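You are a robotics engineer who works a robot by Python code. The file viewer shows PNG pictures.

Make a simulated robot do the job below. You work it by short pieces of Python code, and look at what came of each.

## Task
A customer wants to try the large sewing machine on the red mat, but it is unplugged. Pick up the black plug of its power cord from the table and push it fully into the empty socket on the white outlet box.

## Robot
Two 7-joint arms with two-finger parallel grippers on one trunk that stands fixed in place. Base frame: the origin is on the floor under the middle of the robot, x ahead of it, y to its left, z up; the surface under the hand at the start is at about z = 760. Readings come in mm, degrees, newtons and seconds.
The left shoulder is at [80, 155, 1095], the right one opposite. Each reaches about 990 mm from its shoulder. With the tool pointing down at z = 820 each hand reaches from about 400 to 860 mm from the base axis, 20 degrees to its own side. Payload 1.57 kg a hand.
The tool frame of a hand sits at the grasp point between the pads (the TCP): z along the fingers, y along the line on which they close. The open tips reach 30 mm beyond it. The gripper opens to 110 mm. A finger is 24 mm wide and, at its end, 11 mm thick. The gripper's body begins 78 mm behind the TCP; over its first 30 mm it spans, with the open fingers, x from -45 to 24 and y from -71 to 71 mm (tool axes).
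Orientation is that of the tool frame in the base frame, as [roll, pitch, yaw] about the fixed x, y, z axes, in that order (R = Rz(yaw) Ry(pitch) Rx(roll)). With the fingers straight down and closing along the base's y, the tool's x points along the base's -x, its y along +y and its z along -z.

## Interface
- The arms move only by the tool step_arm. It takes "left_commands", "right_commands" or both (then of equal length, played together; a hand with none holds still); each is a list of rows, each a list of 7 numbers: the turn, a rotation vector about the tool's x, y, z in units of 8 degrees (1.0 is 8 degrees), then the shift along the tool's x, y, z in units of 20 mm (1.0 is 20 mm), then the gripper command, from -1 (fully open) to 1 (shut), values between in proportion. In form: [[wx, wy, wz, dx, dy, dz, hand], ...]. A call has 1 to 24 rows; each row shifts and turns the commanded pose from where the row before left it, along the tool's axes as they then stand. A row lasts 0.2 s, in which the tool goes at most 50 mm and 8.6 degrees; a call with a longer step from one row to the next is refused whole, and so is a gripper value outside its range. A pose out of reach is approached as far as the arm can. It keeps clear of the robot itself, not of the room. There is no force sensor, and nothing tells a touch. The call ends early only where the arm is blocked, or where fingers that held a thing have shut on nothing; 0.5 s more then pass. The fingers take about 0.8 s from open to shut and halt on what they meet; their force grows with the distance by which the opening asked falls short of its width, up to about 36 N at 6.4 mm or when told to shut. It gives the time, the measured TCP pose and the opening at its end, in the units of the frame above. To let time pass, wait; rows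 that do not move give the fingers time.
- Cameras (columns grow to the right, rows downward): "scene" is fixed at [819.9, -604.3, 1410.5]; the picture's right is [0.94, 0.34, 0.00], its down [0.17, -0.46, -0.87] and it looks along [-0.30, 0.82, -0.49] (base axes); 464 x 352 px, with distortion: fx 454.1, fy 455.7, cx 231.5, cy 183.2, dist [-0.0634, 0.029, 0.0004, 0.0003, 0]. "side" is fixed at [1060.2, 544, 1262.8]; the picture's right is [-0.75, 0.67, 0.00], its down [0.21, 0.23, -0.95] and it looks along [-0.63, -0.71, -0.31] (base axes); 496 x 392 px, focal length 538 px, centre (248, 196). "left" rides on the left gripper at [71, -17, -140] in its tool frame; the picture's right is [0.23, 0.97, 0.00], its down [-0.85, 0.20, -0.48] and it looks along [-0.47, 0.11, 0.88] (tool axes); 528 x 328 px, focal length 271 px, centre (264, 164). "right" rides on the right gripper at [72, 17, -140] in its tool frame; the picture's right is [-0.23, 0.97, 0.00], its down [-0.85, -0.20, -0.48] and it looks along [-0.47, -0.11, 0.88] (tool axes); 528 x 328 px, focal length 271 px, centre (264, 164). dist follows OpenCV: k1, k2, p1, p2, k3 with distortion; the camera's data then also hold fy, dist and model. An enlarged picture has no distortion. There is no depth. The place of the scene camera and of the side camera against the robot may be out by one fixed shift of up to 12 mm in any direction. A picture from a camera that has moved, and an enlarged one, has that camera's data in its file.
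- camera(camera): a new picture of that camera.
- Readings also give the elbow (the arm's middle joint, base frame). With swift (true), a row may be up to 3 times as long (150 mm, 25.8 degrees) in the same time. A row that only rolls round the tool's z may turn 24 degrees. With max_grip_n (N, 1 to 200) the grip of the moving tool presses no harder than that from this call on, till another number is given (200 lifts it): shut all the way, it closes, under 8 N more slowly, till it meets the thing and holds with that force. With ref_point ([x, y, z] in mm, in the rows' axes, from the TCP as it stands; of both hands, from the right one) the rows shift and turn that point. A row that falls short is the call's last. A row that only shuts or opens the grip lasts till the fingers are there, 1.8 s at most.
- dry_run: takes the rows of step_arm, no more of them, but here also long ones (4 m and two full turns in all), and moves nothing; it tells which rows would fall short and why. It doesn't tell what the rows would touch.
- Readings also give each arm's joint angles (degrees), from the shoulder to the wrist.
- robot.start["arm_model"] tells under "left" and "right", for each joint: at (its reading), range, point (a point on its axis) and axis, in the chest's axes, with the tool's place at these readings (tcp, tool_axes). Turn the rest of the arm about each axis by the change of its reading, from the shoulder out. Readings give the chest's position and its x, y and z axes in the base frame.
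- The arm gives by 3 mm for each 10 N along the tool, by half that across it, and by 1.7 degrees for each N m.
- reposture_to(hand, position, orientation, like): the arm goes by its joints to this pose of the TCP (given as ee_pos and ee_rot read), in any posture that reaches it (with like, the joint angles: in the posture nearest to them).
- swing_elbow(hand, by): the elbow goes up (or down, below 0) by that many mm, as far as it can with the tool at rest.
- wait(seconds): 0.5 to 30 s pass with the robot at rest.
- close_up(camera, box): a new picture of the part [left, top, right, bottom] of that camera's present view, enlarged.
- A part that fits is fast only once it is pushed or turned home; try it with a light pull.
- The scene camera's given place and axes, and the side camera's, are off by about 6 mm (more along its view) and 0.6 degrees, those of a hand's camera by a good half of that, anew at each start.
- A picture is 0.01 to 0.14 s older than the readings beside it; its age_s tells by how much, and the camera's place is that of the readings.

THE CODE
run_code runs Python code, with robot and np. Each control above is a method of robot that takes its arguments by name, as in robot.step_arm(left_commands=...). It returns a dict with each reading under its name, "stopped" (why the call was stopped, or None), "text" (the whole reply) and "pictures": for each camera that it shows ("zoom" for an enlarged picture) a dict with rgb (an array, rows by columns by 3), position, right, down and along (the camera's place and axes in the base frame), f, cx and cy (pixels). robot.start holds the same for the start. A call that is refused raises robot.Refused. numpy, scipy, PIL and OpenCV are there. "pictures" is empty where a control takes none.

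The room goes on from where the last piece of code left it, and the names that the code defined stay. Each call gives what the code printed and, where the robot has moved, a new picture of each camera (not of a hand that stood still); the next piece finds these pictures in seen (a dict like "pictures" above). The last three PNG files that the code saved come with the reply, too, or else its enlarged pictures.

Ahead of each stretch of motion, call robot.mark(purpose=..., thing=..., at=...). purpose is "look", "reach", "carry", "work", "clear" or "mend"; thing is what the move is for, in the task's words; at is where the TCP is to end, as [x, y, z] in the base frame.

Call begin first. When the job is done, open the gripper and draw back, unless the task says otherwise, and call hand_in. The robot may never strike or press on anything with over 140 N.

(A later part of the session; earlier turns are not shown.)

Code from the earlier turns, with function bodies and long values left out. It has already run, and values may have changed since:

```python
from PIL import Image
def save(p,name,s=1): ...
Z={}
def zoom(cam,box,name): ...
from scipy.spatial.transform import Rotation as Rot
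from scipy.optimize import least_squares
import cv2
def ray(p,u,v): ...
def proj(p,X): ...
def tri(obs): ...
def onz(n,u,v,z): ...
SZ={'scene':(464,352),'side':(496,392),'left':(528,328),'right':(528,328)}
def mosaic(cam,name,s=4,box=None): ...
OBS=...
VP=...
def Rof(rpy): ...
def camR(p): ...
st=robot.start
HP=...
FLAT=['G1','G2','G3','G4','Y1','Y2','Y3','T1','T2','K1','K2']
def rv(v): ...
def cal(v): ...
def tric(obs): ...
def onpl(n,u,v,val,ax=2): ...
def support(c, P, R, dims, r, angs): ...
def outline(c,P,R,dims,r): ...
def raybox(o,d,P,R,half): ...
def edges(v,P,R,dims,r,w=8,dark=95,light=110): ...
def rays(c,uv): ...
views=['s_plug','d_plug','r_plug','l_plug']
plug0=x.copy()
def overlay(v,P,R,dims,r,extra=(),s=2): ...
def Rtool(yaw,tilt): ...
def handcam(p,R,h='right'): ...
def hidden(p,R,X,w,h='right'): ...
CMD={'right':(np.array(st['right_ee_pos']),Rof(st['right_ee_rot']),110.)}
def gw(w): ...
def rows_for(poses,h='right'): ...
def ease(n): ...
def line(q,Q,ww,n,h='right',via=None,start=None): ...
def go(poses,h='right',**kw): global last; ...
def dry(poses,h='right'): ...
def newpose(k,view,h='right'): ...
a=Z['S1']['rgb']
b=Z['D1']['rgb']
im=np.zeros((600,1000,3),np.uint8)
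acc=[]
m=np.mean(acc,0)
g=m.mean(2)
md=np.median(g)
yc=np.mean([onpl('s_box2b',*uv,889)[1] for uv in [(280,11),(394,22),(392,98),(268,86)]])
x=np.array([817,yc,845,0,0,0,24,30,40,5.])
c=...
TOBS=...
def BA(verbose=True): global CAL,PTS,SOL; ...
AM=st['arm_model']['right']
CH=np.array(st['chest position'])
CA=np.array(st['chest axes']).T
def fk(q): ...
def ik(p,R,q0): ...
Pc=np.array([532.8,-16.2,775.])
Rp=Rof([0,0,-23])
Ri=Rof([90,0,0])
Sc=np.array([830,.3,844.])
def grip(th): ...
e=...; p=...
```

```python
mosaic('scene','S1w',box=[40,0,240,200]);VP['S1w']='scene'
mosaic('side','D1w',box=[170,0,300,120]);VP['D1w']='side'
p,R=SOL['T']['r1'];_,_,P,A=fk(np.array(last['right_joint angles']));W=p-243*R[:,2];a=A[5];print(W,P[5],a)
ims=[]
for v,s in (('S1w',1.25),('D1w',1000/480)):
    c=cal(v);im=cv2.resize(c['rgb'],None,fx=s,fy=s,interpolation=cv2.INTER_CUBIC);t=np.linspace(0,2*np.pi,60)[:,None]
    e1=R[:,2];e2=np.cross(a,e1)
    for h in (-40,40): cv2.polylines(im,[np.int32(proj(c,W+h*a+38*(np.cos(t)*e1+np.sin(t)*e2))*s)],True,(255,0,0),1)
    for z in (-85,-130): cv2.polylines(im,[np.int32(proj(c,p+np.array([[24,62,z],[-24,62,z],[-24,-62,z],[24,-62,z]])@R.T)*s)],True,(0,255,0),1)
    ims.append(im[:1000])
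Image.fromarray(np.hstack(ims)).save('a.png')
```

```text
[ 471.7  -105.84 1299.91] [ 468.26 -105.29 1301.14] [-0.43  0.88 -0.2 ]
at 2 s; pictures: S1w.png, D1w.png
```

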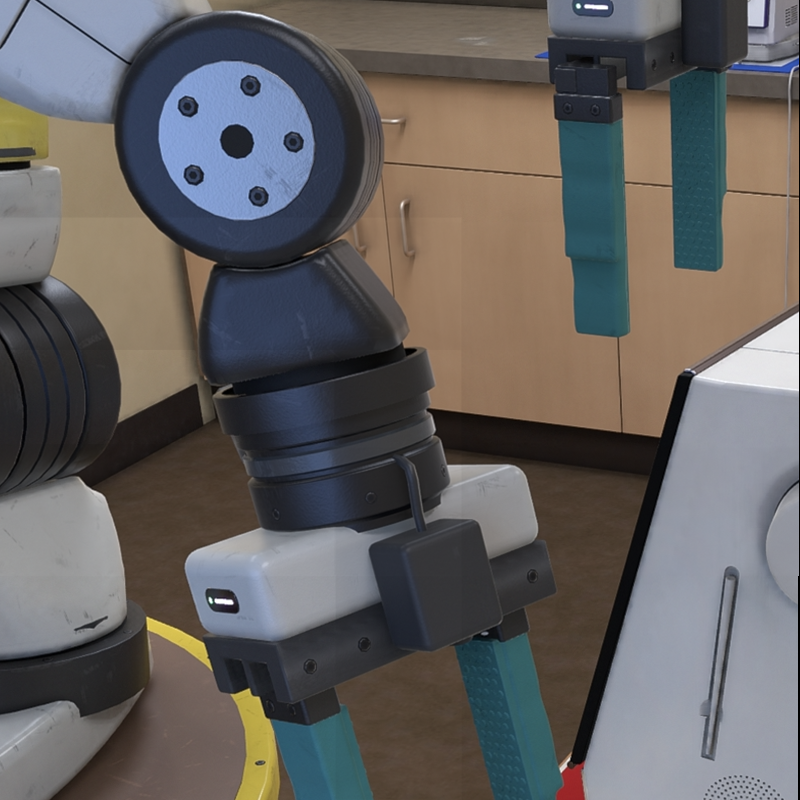

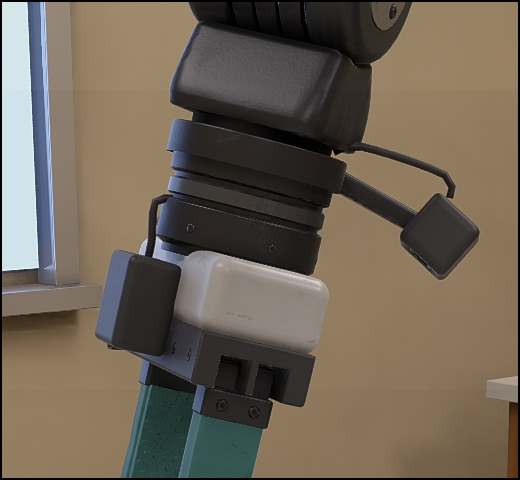

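View /workdir/runs/start0/a.png

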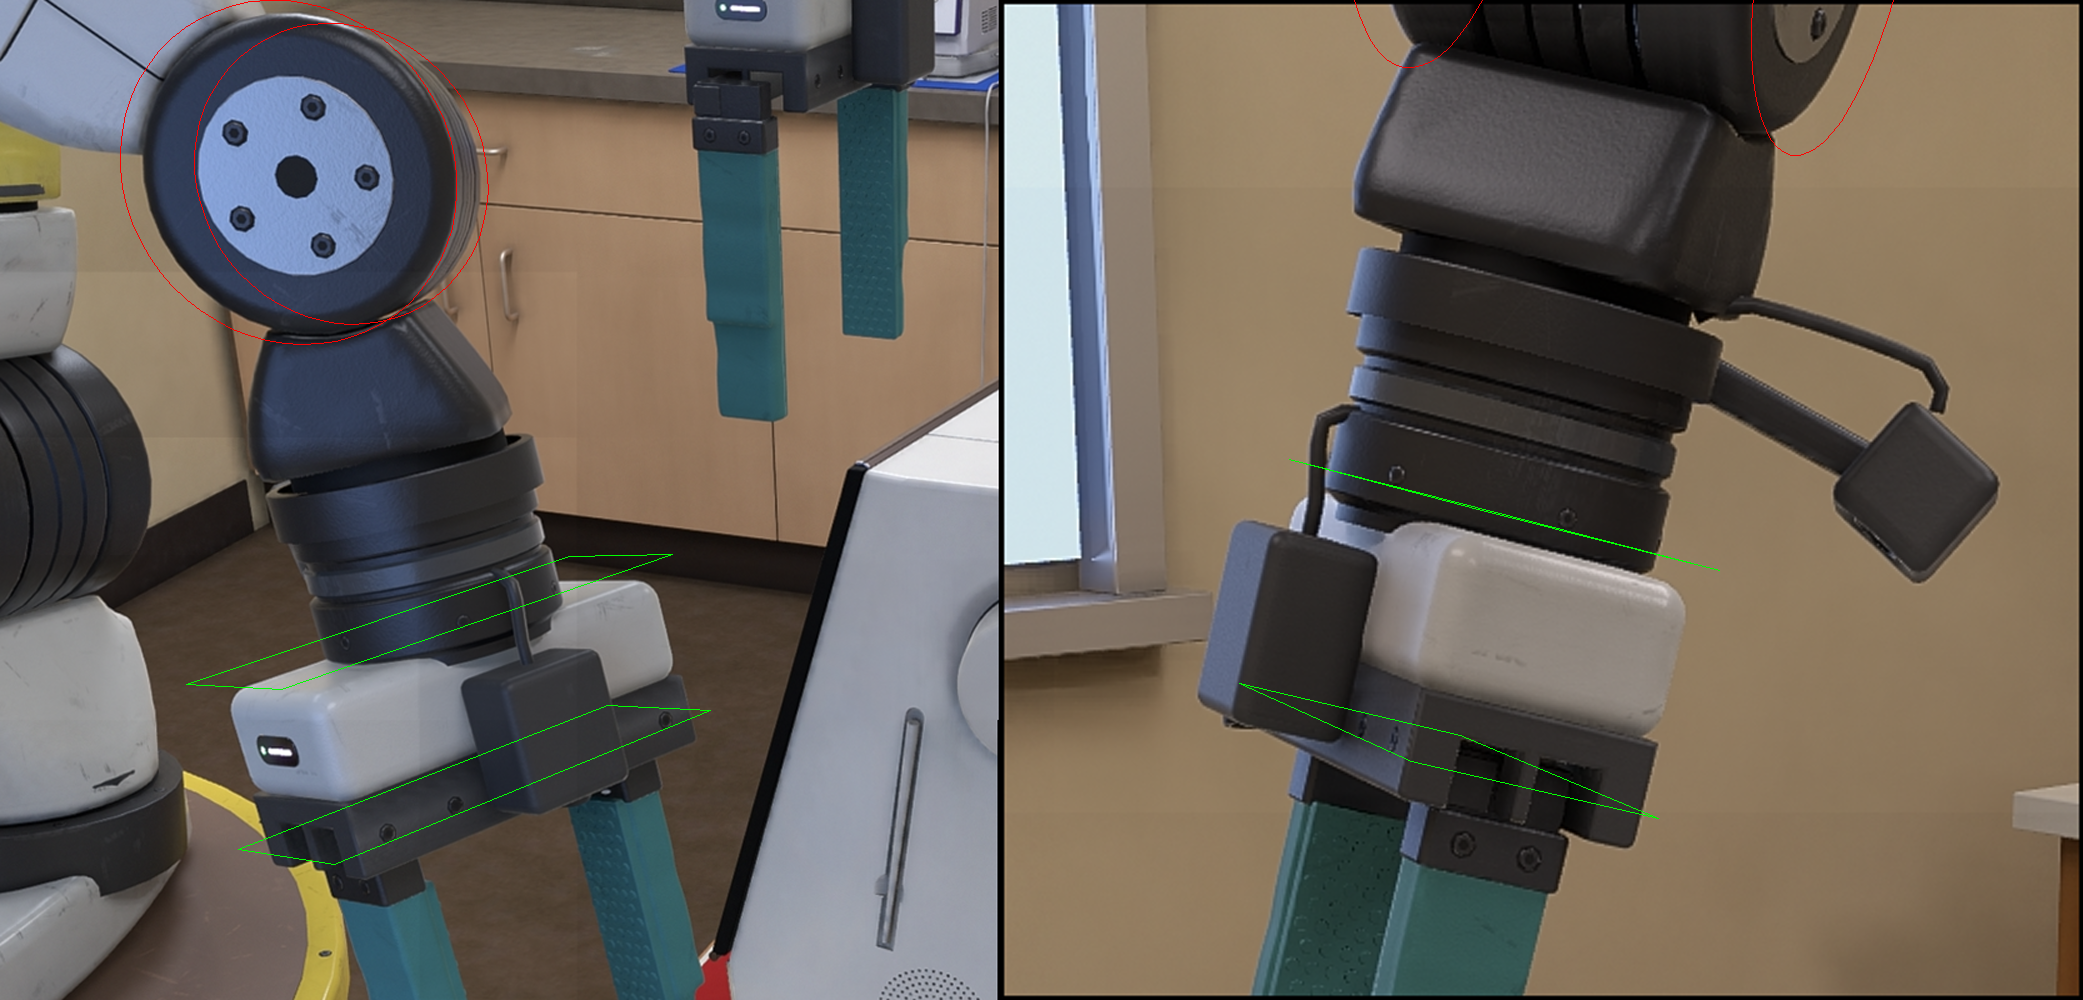

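```python
TH=25
Pc=np.array([532.5,-16.25,774.8])
def grip(th,gap=5.7):
    Rt=Rtool(0,th);n=-Rt[:,2]
    return np.array([-2,0,0])+n*(gap+30)-Rt[:,0]*3,Rt
gp,gR=grip(TH);Gp=Pc+Rp@gp;GR=Rp@gR
pre=Gp-35*GR[:,2]+[1,-.7,0]
path=line(pre,GR,50,11,via=pre-70*GR[:,2]+[15,-20,0])
dry(path);print(Gp,pre)
robot.mark(purpose='reach',thing='black plug',at=[float(a) for a in Gp])
go(path)
mosaic('right','R2',box=[0,0,528,250]);newpose('r2','R2')
def zoomat(cam,X,name,key,s=6):
    W,H=SZ[cam]
    if cam in('scene','side'):
        c=cal({'scene':'S0','side':'D0'}[cam]);uv=proj(c,X)/4
        if cam=='scene':
            n=(uv-[231.5,183.2])/454.1;r2=n@n;uv=n*(1-.0634*r2+.029*r2*r2)*[454.1,455.7]+[231.5,183.2]
    elif cam=='left': uv=proj(cal('L0'),X)/4
    else: uv=proj(handcam(np.array(last['right_ee_pos']),Rof(last['right_ee_rot'])),X)
    w,h=W/s,H/s;x=np.clip(uv[0]-w/2,0,W-w);y=np.clip(uv[1]-h/2,0,H-h)
    p=robot.close_up(camera=cam,box=[int(round(a)) for a in (x,y,x+w,y+h)])['pictures']['zoom'];Z[name]=p;VP[name]=key;return p
def sheet(names,fn='sheet.png',s=2,ims=None):
    ims=ims or [cv2.resize(np.asarray(Z[n]['rgb']).astype(np.uint8),None,fx=s,fy=s,interpolation=cv2.INTER_CUBIC) for n in names]
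    out=np.zeros((800*((len(ims)+1)//2),2056,3),np.uint8)
    for i,im in enumerate(ims):
        im=im[:800,:1000 if i%2==0 else 1056];out[800*(i//2):800*(i//2)+im.shape[0],1000*(i%2):1000*(i%2)+im.shape[1]]=im
    Image.fromarray(out).save(fn)
X=Pc+[-5,0,20]
zoomat('scene',X,'s2','scene');zoomat('side',X,'d2','side');zoomat('left',X,'l2','l0');zoomat('right',Pc,'h2','r2',4)
sheet(['s2','l2','d2','h2'])
```

```text
every row is in reach
[519.27 -10.64 808.42] [506.66  -5.56 840.14]
stopped None t 5.0 pos [503.5  -6.6 841.3] rot [180.0, 24.9, 156.8] w 50.8 
 err [-3.16 -1.04  1.16] [ 0.04  0.09 -0.2 ] 
 joints [-64.7, 50.1, -41.9, 131.1, -61.5, -2.5, 120.0] elbow [241.1, 83.1, 1364.2]
at 5 s; pictures: scene, right, side
```

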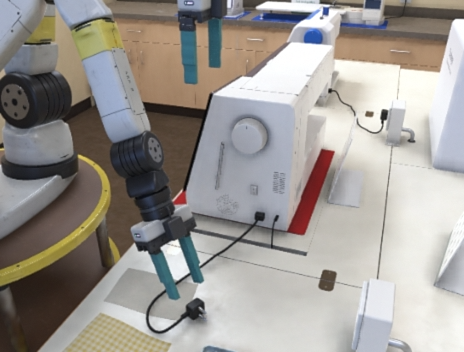

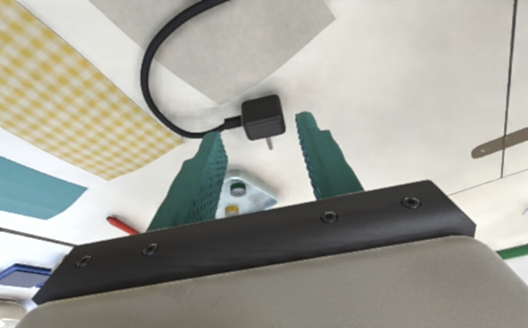

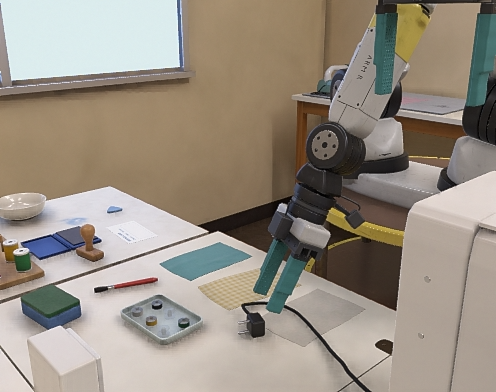

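View /workdir/runs/start0/sheet.png

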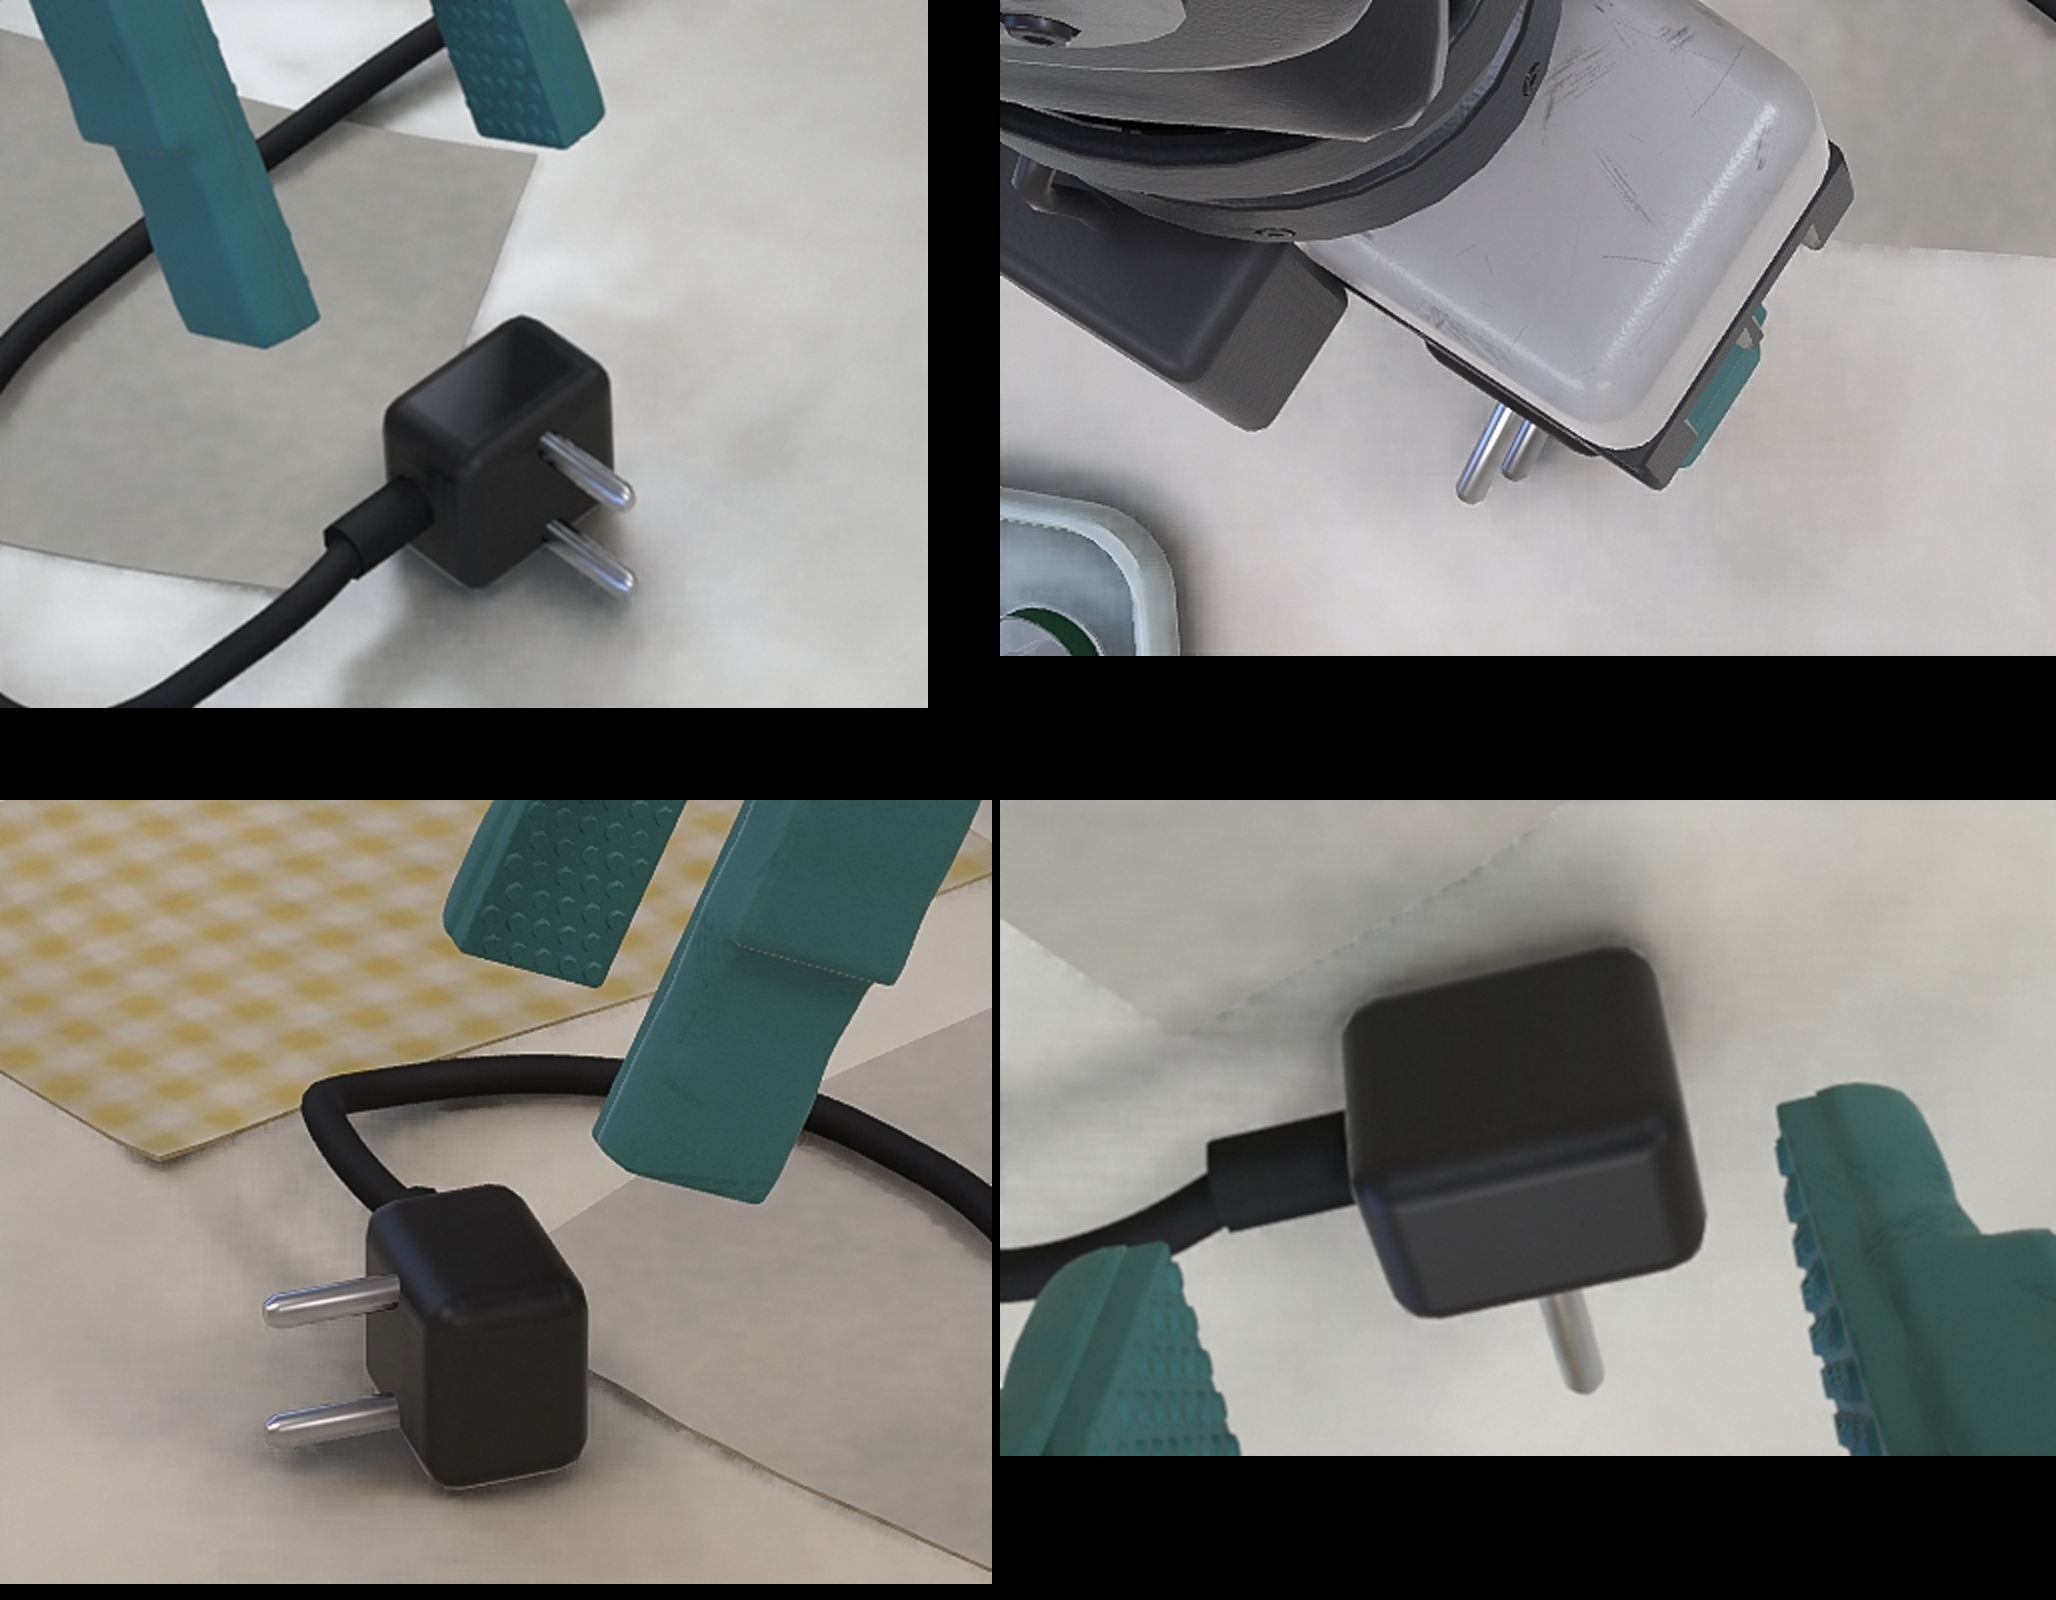

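View /workdir/runs/start0/R2.png

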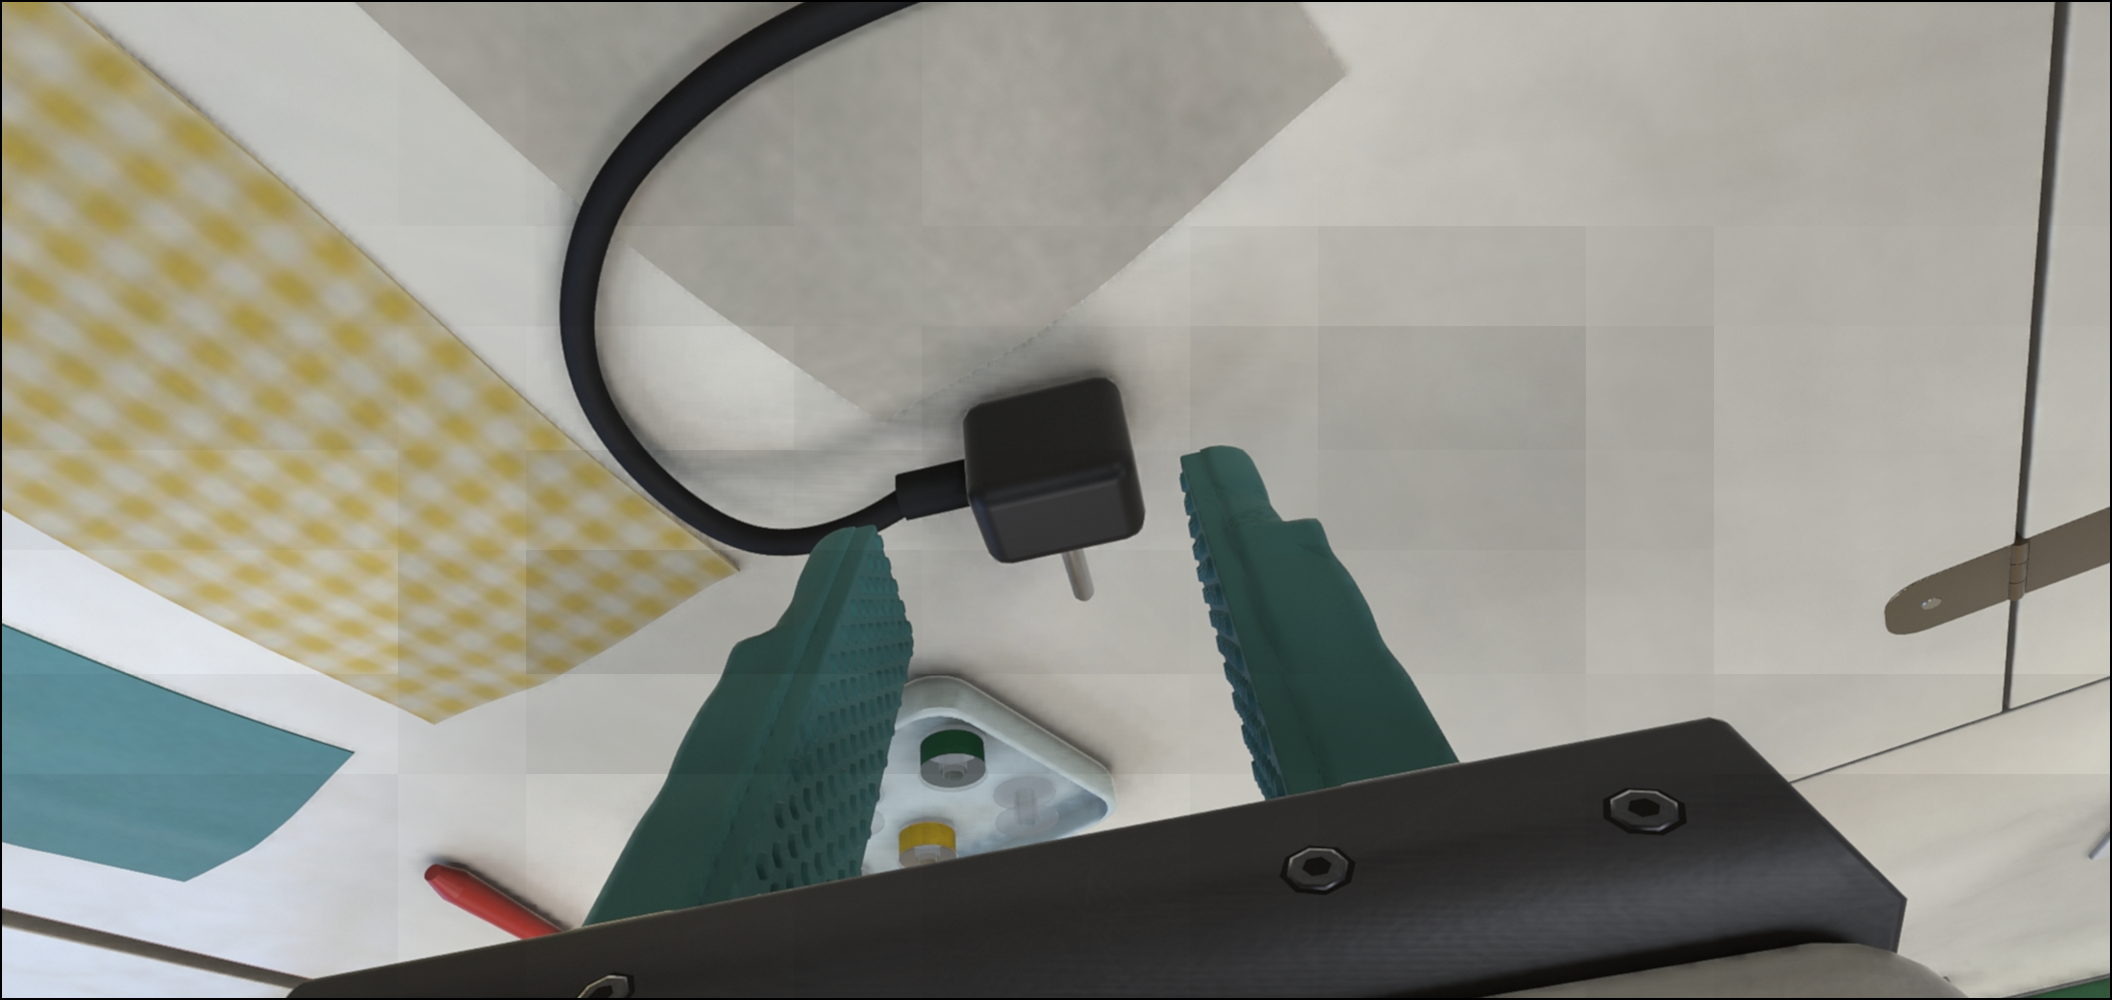

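```python
for n,uv in dict(G2=(1350,72),G4=(884,422),Y2=(740,570),Y3=(436,724),T1=(355,752),T2=(185,881),H2a=(1931,603),X1=(2006,711),b2=(953,771)).items(): OBS[n].append(('R2',*uv))
h=lambda a,b:(a/2-.25,b/2-.25)
TOBS+=[('r2','tip',1,1,'s2',*h(481,135)),('r2','tip',-1,1,'s2',*h(565,149)),('r2','tip',-1,-1,'s2',*h(319,319)),('r2','tip',-1,-1,'d2',*h(466,151)),('r2','tip',1,-1,'d2',*h(600,188)),('r2','tip',-1,1,'d2',*h(594,335)),('r2','tip',1,1,'R2',1181,457),('r2','tip',1,-1,'R2',875,525),('r2','tip',-1,-1,'R2',911,647)]
BA()
def fitplug(views,x,fixdims=None,ws=(12,7,5),offw=.3,light=100):
    x=np.array(x,float);Rb=Rof(x[3:6]);x[3:6]=0;cs={v:cal(v) for v in views}
    for w in ws:
        E={v:edges(v,x[:3],rv(x[3:6])@Rb,x[6:9],x[9],w,light=light) for v in views}
        def res(y):
            r=[raybox(cs[v]['position'],rays(cs[v],E[v]+y[10+2*i:12+2*i]),y[:3],rv(y[3:6])@Rb,y[6:9]/2-y[9])-y[9] for i,v in enumerate(views)]+[y[10:]*offw]
            if fixdims is not None: r.append((y[6:10]-fixdims)*20)
            return np.concatenate(r)
        def jac(y):
            return np.stack([(res(y+e)-res(y-e))/.02 for e in np.eye(len(y))*.01],1)
        s=least_squares(res,np.r_[x,np.zeros(2*len(views))],jac,loss='cauchy',f_scale=.3);x=s.x[:10].copy()
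    x[3:6]=Rot.from_matrix(rv(x[3:6])@Rb).as_euler('xyz',degrees=True)
    print('fit',x,s.x[10:],np.median(abs(s.fun)),[len(E[v]) for v in views]);return x
x=fitplug(views+['h2','s2','d2'],plug0)
Pc=x[:3].copy();Rp=Rof(x[3:6]);DIM=x[6:].copy()
re=tric([('s_plug',121,238),('r_plug',176,139),('l_plug',205,103),('h2',*h(216,386))]);print('relief',Rp.T@(re[0]-Pc),re[1],'pins',Rp.T@(PTS['pu']-Pc),Rp.T@(PTS['pl']-Pc))
for uv in (h(280,325),h(290,418)):
    o,d=ray(cal('h2'),*uv);n=np.cross(d,Rp[:,1]);print('relief edge',n@(o-Pc-Rp@[-2,0,0])/np.linalg.norm(n))
p,R=SOL['T']['r2'];print('true',p,'cmd',CMD['right'][0],'goal',Pc+Rp@gp,'in tool',R.T@(Pc+Rp@gp-p),np.degrees(Rot.from_matrix(Rp@gR@R.T).as_rotvec()))
```

```text
cost 55.96829249291798 347 137
scene [-1.09 -1.42  3.69  0.14  0.16 -0.24] +- [3.27 3.46 3.38 0.09 0.11 0.1 ]
side [ 0.53  4.42 -2.08  0.24 -0.37 -0.16] +- [3.29 3.52 3.37 0.08 0.12 0.1 ]
Xleft [ 2.63 -4.06 -8.15  0.07  0.05  0.24] +- [0.44 0.32 0.73 0.08 0.11 0.09]
Xright [ 0.53  1.92 -3.05 -0.09 -0.31  0.04] +- [0.42 0.31 0.71 0.07 0.11 0.08]
r0 [-0.43 -0.54  0.28 -0.01 -0.02 -0.01] +- [0.47 0.5  0.44 0.05 0.06 0.05]
l0 [-0.48 -0.04 -0.27  0.01 -0.01 -0.01] +- [0.58 0.54 0.51 0.06 0.07 0.07]
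r1 [ 0.65 -1.42 -0.17  0.02  0.04  0.05] +- [0.43 0.46 0.4  0.05 0.06 0.05]
r2 [ 0.15 -0.08 -1.33 -0.02 -0.05 -0.01] +- [0.51 0.45 0.63 0.06 0.06 0.06]
shift [-0.8   4.01  2.08] +- [3.23 3.35 3.34]
geo [ 11.57  23.49  25.15  45.86 -87.9    1.07  29.72] +- [0.15 0.62 0.3  0.53 0.86 0.18 0.48]
zt [759.38] +- [0.93]
  big ('Y3', 'R1') [-2.35  0.22]
fit [532.98 -16.77 774.34   0.06   0.03 -23.12  23.64  33.7   29.73   4.9 ] [-0.25  0.29 -0.71  0.06  0.14  0.08  0.29 -0.4   1.54  0.05 -0.28  0.19
 -0.55  0.04] 0.05315947580306579 [57, 57, 70, 83, 68, 57, 56]
relief [ -2.11 -31.88   0.  ] [0.52 0.31 0.2  0.91] pins [30.2   0.2   9.78] [30.19  0.   -9.37]
relief edge -4.923439822659906
relief edge 4.627441636406416
true [503.65  -6.68 839.97] cmd [506.66  -5.56 840.14] goal [519.77 -11.16 807.97] in tool [-1.54  2.23 36.01] [ 0.04 -0.03  0.09]
at 5 s; pictures: none, as the robot has not moved
```

```python
gp,gR=grip(TH,5.4)
d=Pc+Rp@gp-SOL['T']['r2'][0]
go(line(CMD['right'][0]+d,CMD['right'][1],44,4))
def snap(k,X,hs=4):
    zoomat('scene',X,f's{k}','scene');zoomat('side',X,f'd{k}','side');zoomat('left',X,f'l{k}','l0');zoomat('right',X,f'h{k}',f'r{k}',hs)
    z=Z[f'h{k}'];t,Rc=SOL['NOM']['right'];R1=camR(z)@Rc.T;R2=Rof(last['right_ee_rot']);R=Rot.from_matrix([R1,R2]).mean().as_matrix()
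    p1=z['position']-R@t;p=(p1+np.array(last['right_ee_pos']))/2;print('by camera',p1,'mean',p)
    c=handcam(p,R);CAL[f'r{k}']=(c['position'],camR(c));TT[k]=(p,R)
    sheet([f's{k}',f'l{k}',f'd{k}',f'h{k}'])
TT={}
snap(3,Pc+[0,0,8])
x3=fitplug(['h3'],np.r_[Pc,0,0,-23.1,DIM],DIM)
p,R=TT[3];print('plug in tool',R.T@(x3[:3]-p),'wanted',-gR.T@gp)
```

```text
stopped None t 6.1 pos [522.4  -7.8 808.5] rot [-180.0, 25.1, 157.2] w 45.3 
 err [-0.5   2.29  0.63] [-0.04 -0.09  0.2 ] 
 joints [-64.6, 58.3, -44.6, 127.8, -61.1, -8.7, 121.8] elbow [253.1, 114.9, 1328.3]
by camera [523.61 -10.04 808.31] mean [523.01  -8.92 808.41]
fit [533.93 -16.85 775.21  -0.87   3.95 -24.36  23.64  33.7   29.73   4.9 ] [-0.  0.] 0.03413049560675496 [46]
plug in tool [ 2.16 -3.02 35.65] wanted [ 1.19  0.   36.25]
at 6 s; pictures: scene, right, side
```

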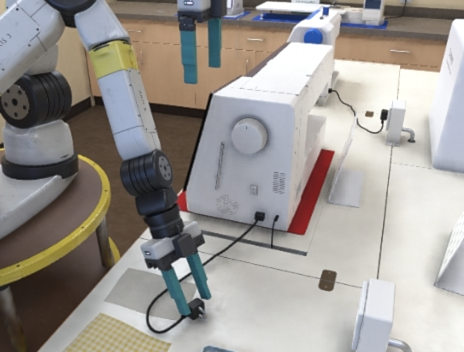

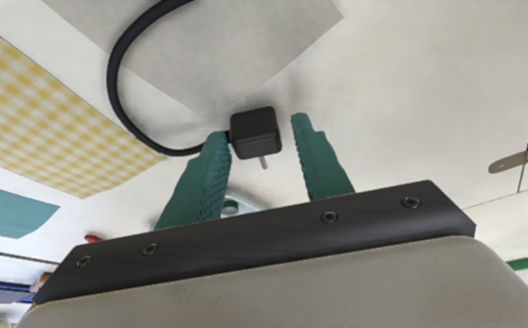

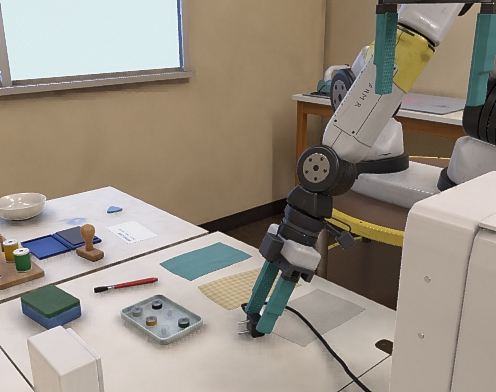

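View /workdir/runs/start0/sheet.png

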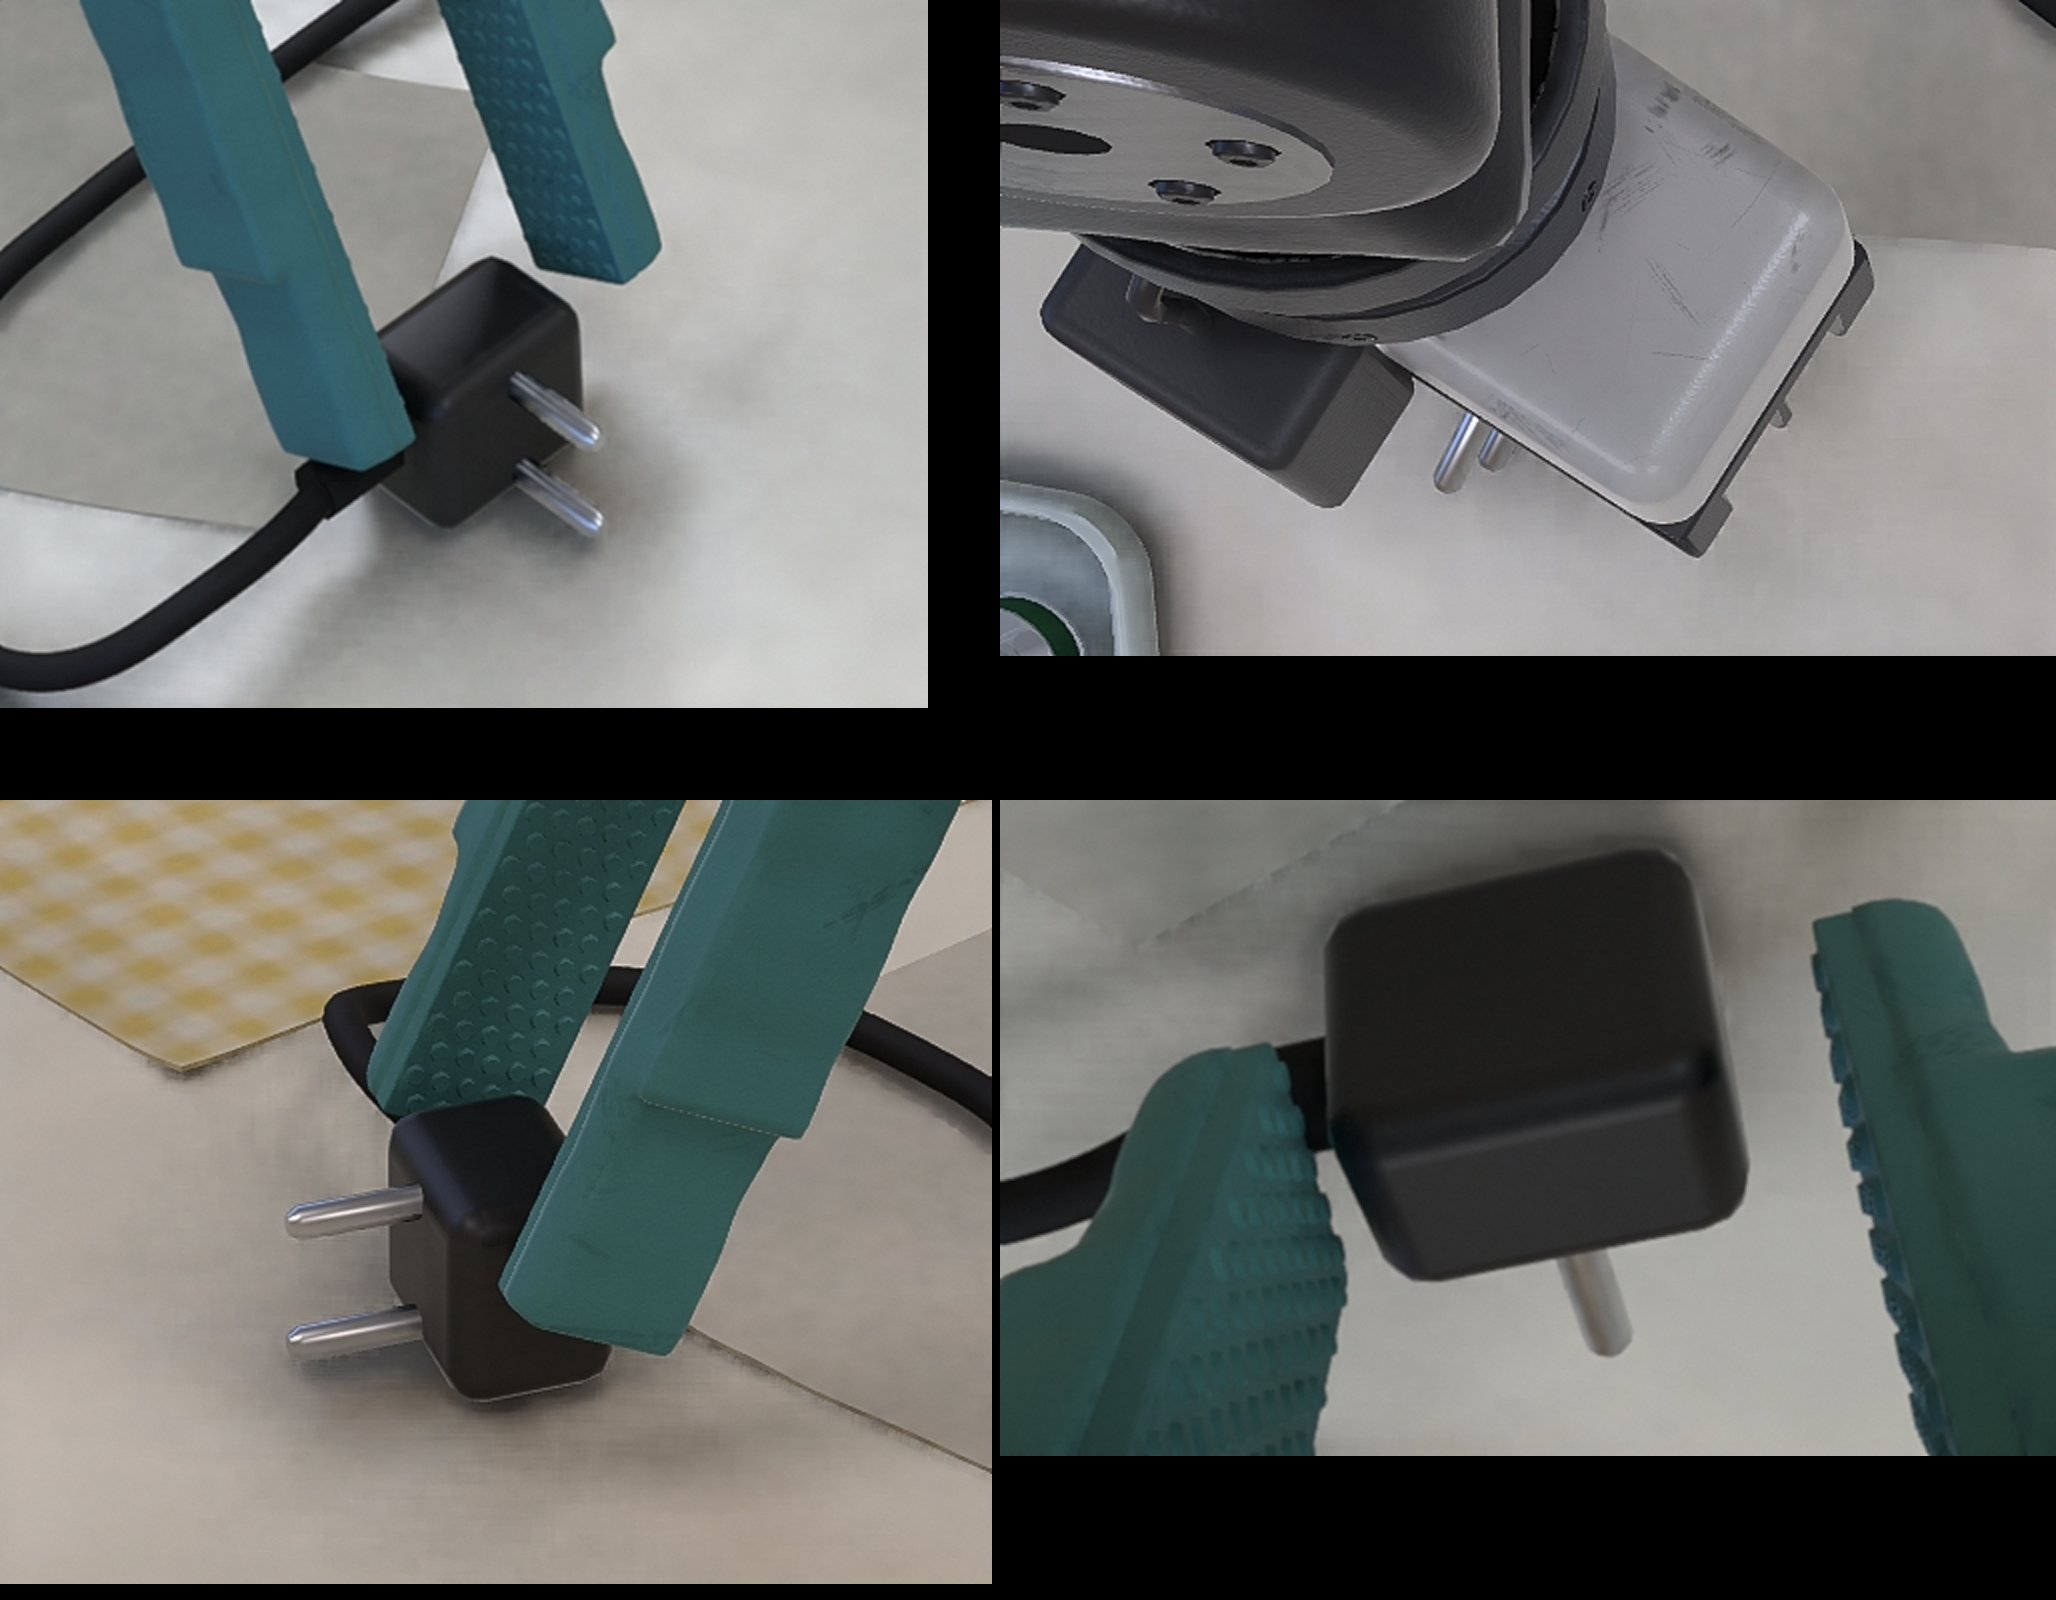

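```python
def toolfit(k,obs,w):
    p,R=TT[k];g=SOL['geo']
    f=lambda y:np.concatenate([proj(cal(v),y+R@[sx*g[0],sy*(w/2+g[5]),g[6]])-h(a,b) for v,sx,sy,a,b in obs])
    s=least_squares(f,p);print('tool',s.x,s.fun);return s.x
p3=toolfit(3,[('s3',1,1,537,266),('s3',-1,1,622,283),('s3',-1,-1,415,440),('d3',-1,-1,390,311),('d3',-1,1,500,485)],45.3)
R=TT[3][1];print(R.T@(Pc-p3),'relief axis beyond tip',(R.T@(Pc+Rp@[-2,0,0]-p3))[2]-SOL['geo'][6])
```

```text
tool [521.45  -8.59 807.52] [-0.38 -0.27  0.41 -0.58 -1.6  -0.85 -2.01 -0.2   0.49  1.46]
[ 1.56 -3.   35.91] relief axis beyond tip 5.348904875489808
at 6 s; pictures: none, as the robot has not moved
```

```python
p,R,w=CMD['right'];q=p-2.6*R[:,1]
go([(q,R,38),(q,R,0)])
snap(4,Pc+[0,0,8])
```

```text
stopped None t 7.3 pos [519.2 -11.  808.9] rot [-179.7, 24.9, 157.3] w 33.0 
 err [-2.68  1.48  1.03] [-0.21  0.2   0.17] 
 joints [-64.6, 58.4, -45.0, 128.2, -60.9, -9.2, 121.4] elbow [253.1, 114.9, 1328.3]
by camera [521.95 -13.14 807.35] mean [520.58 -12.07 808.12]
at 7 s; pictures: scene, right, side
```

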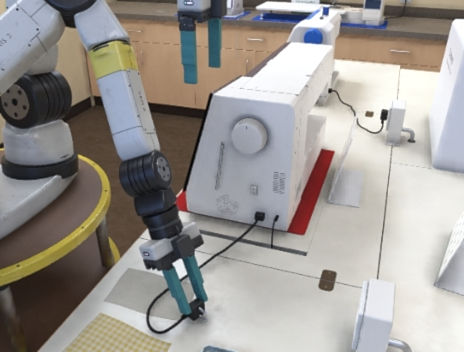

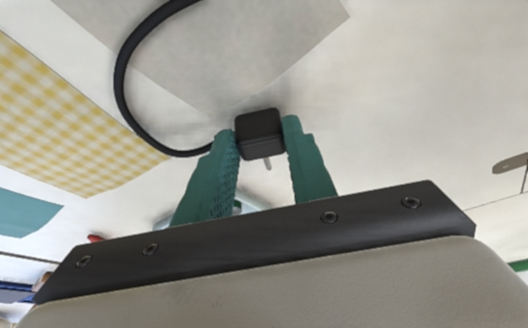

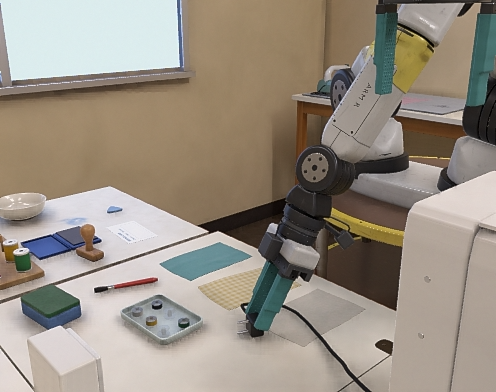

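View /workdir/runs/start0/sheet.png

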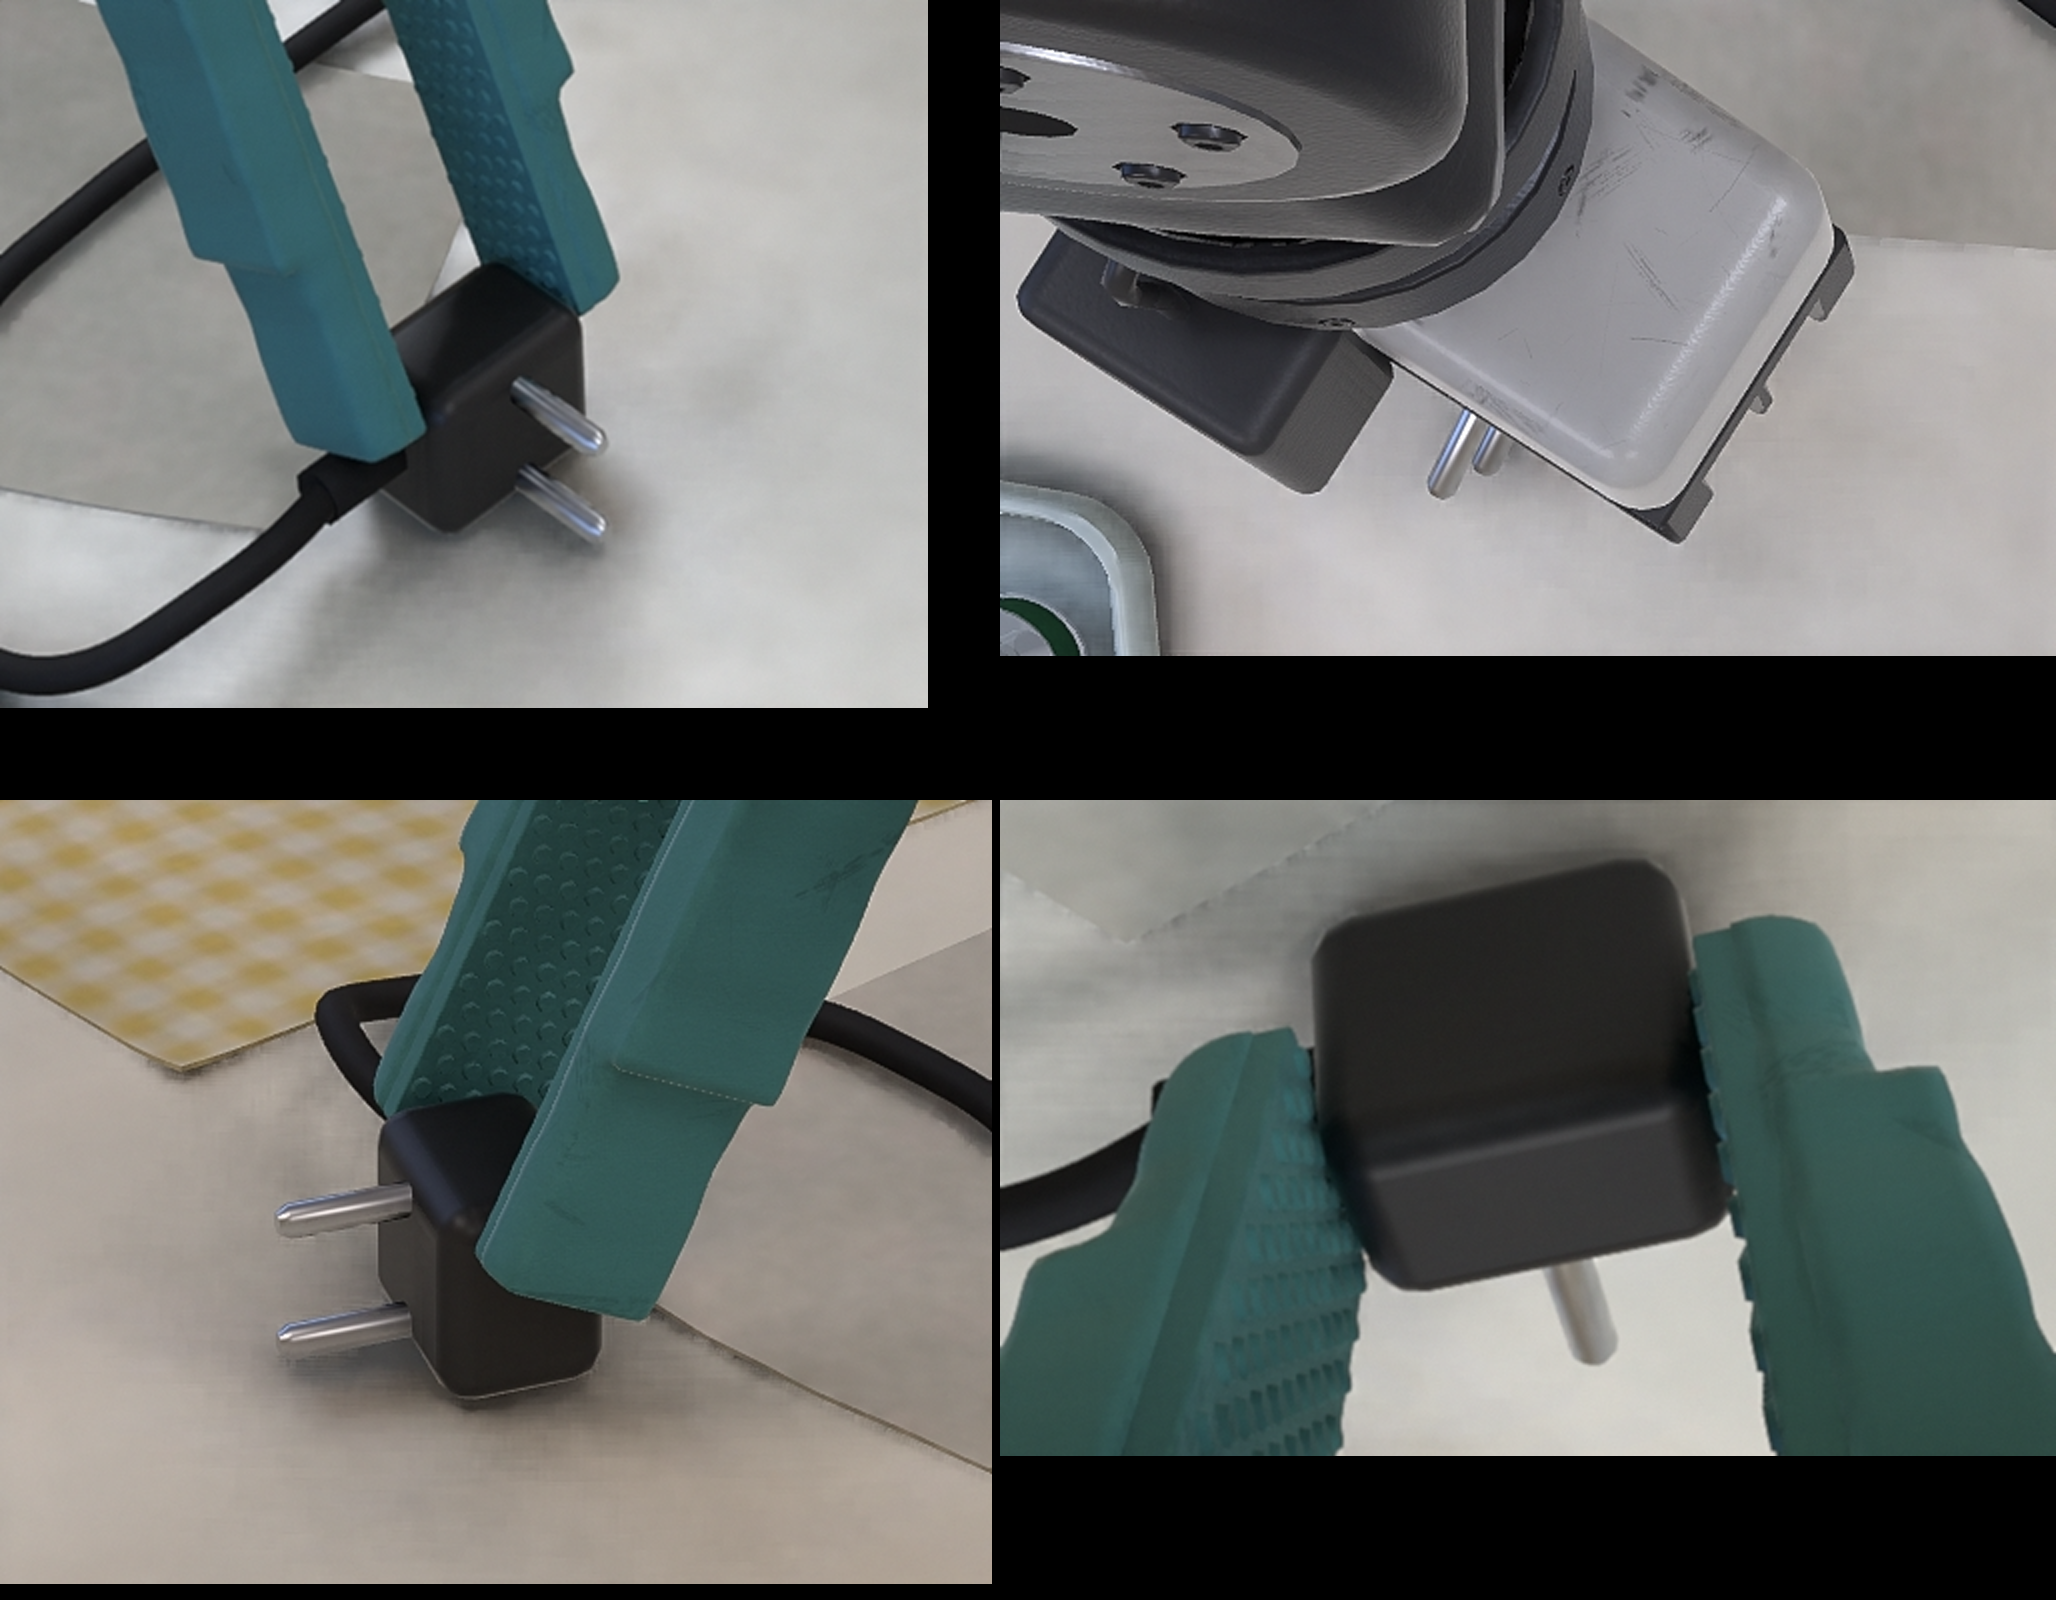

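```python
Sc=np.array([830,0,843.6])
B=(np.array([760,0,866.])+Ri@gp,Ri@gR,0)
path=line(*B,18,via=[545,-18,935])
r=robot.dry_run(right_commands=rows_for(path+line(Sc+[-12,0,0]+Ri@gp,Ri@gR,0,4,start=B)));print(r['text'])
print(np.max([np.linalg.norm(a[:3])*8 for a in rows_for(path)]))
if 'every row' in r['text']:
    robot.mark(purpose='carry',thing='black plug',at=[float(a) for a in Sc+[-38,0,0]+Ri@gp])
    go(path)
    p,R,_=CMD['right'];snap(5,np.array([772,0,866.]))
```

```text
every row is in reach
6.772114270106915
stopped None t 11.3 pos [741.9 -33.8 865.5] rot [89.8, 0.2, 155.2] w 33.0 
 err [-3.86 -0.45 -0.5 ] [ 0.1  -0.27  0.2 ] 
 joints [-4.9, 76.3, -28.8, 81.9, -61.9, -97.2, 118.4] elbow [472.1, -150.2, 1155.7]
by camera [743.32 -34.75 864.99] mean [742.61 -34.28 865.24]
at 11 s; pictures: scene, right, side
```

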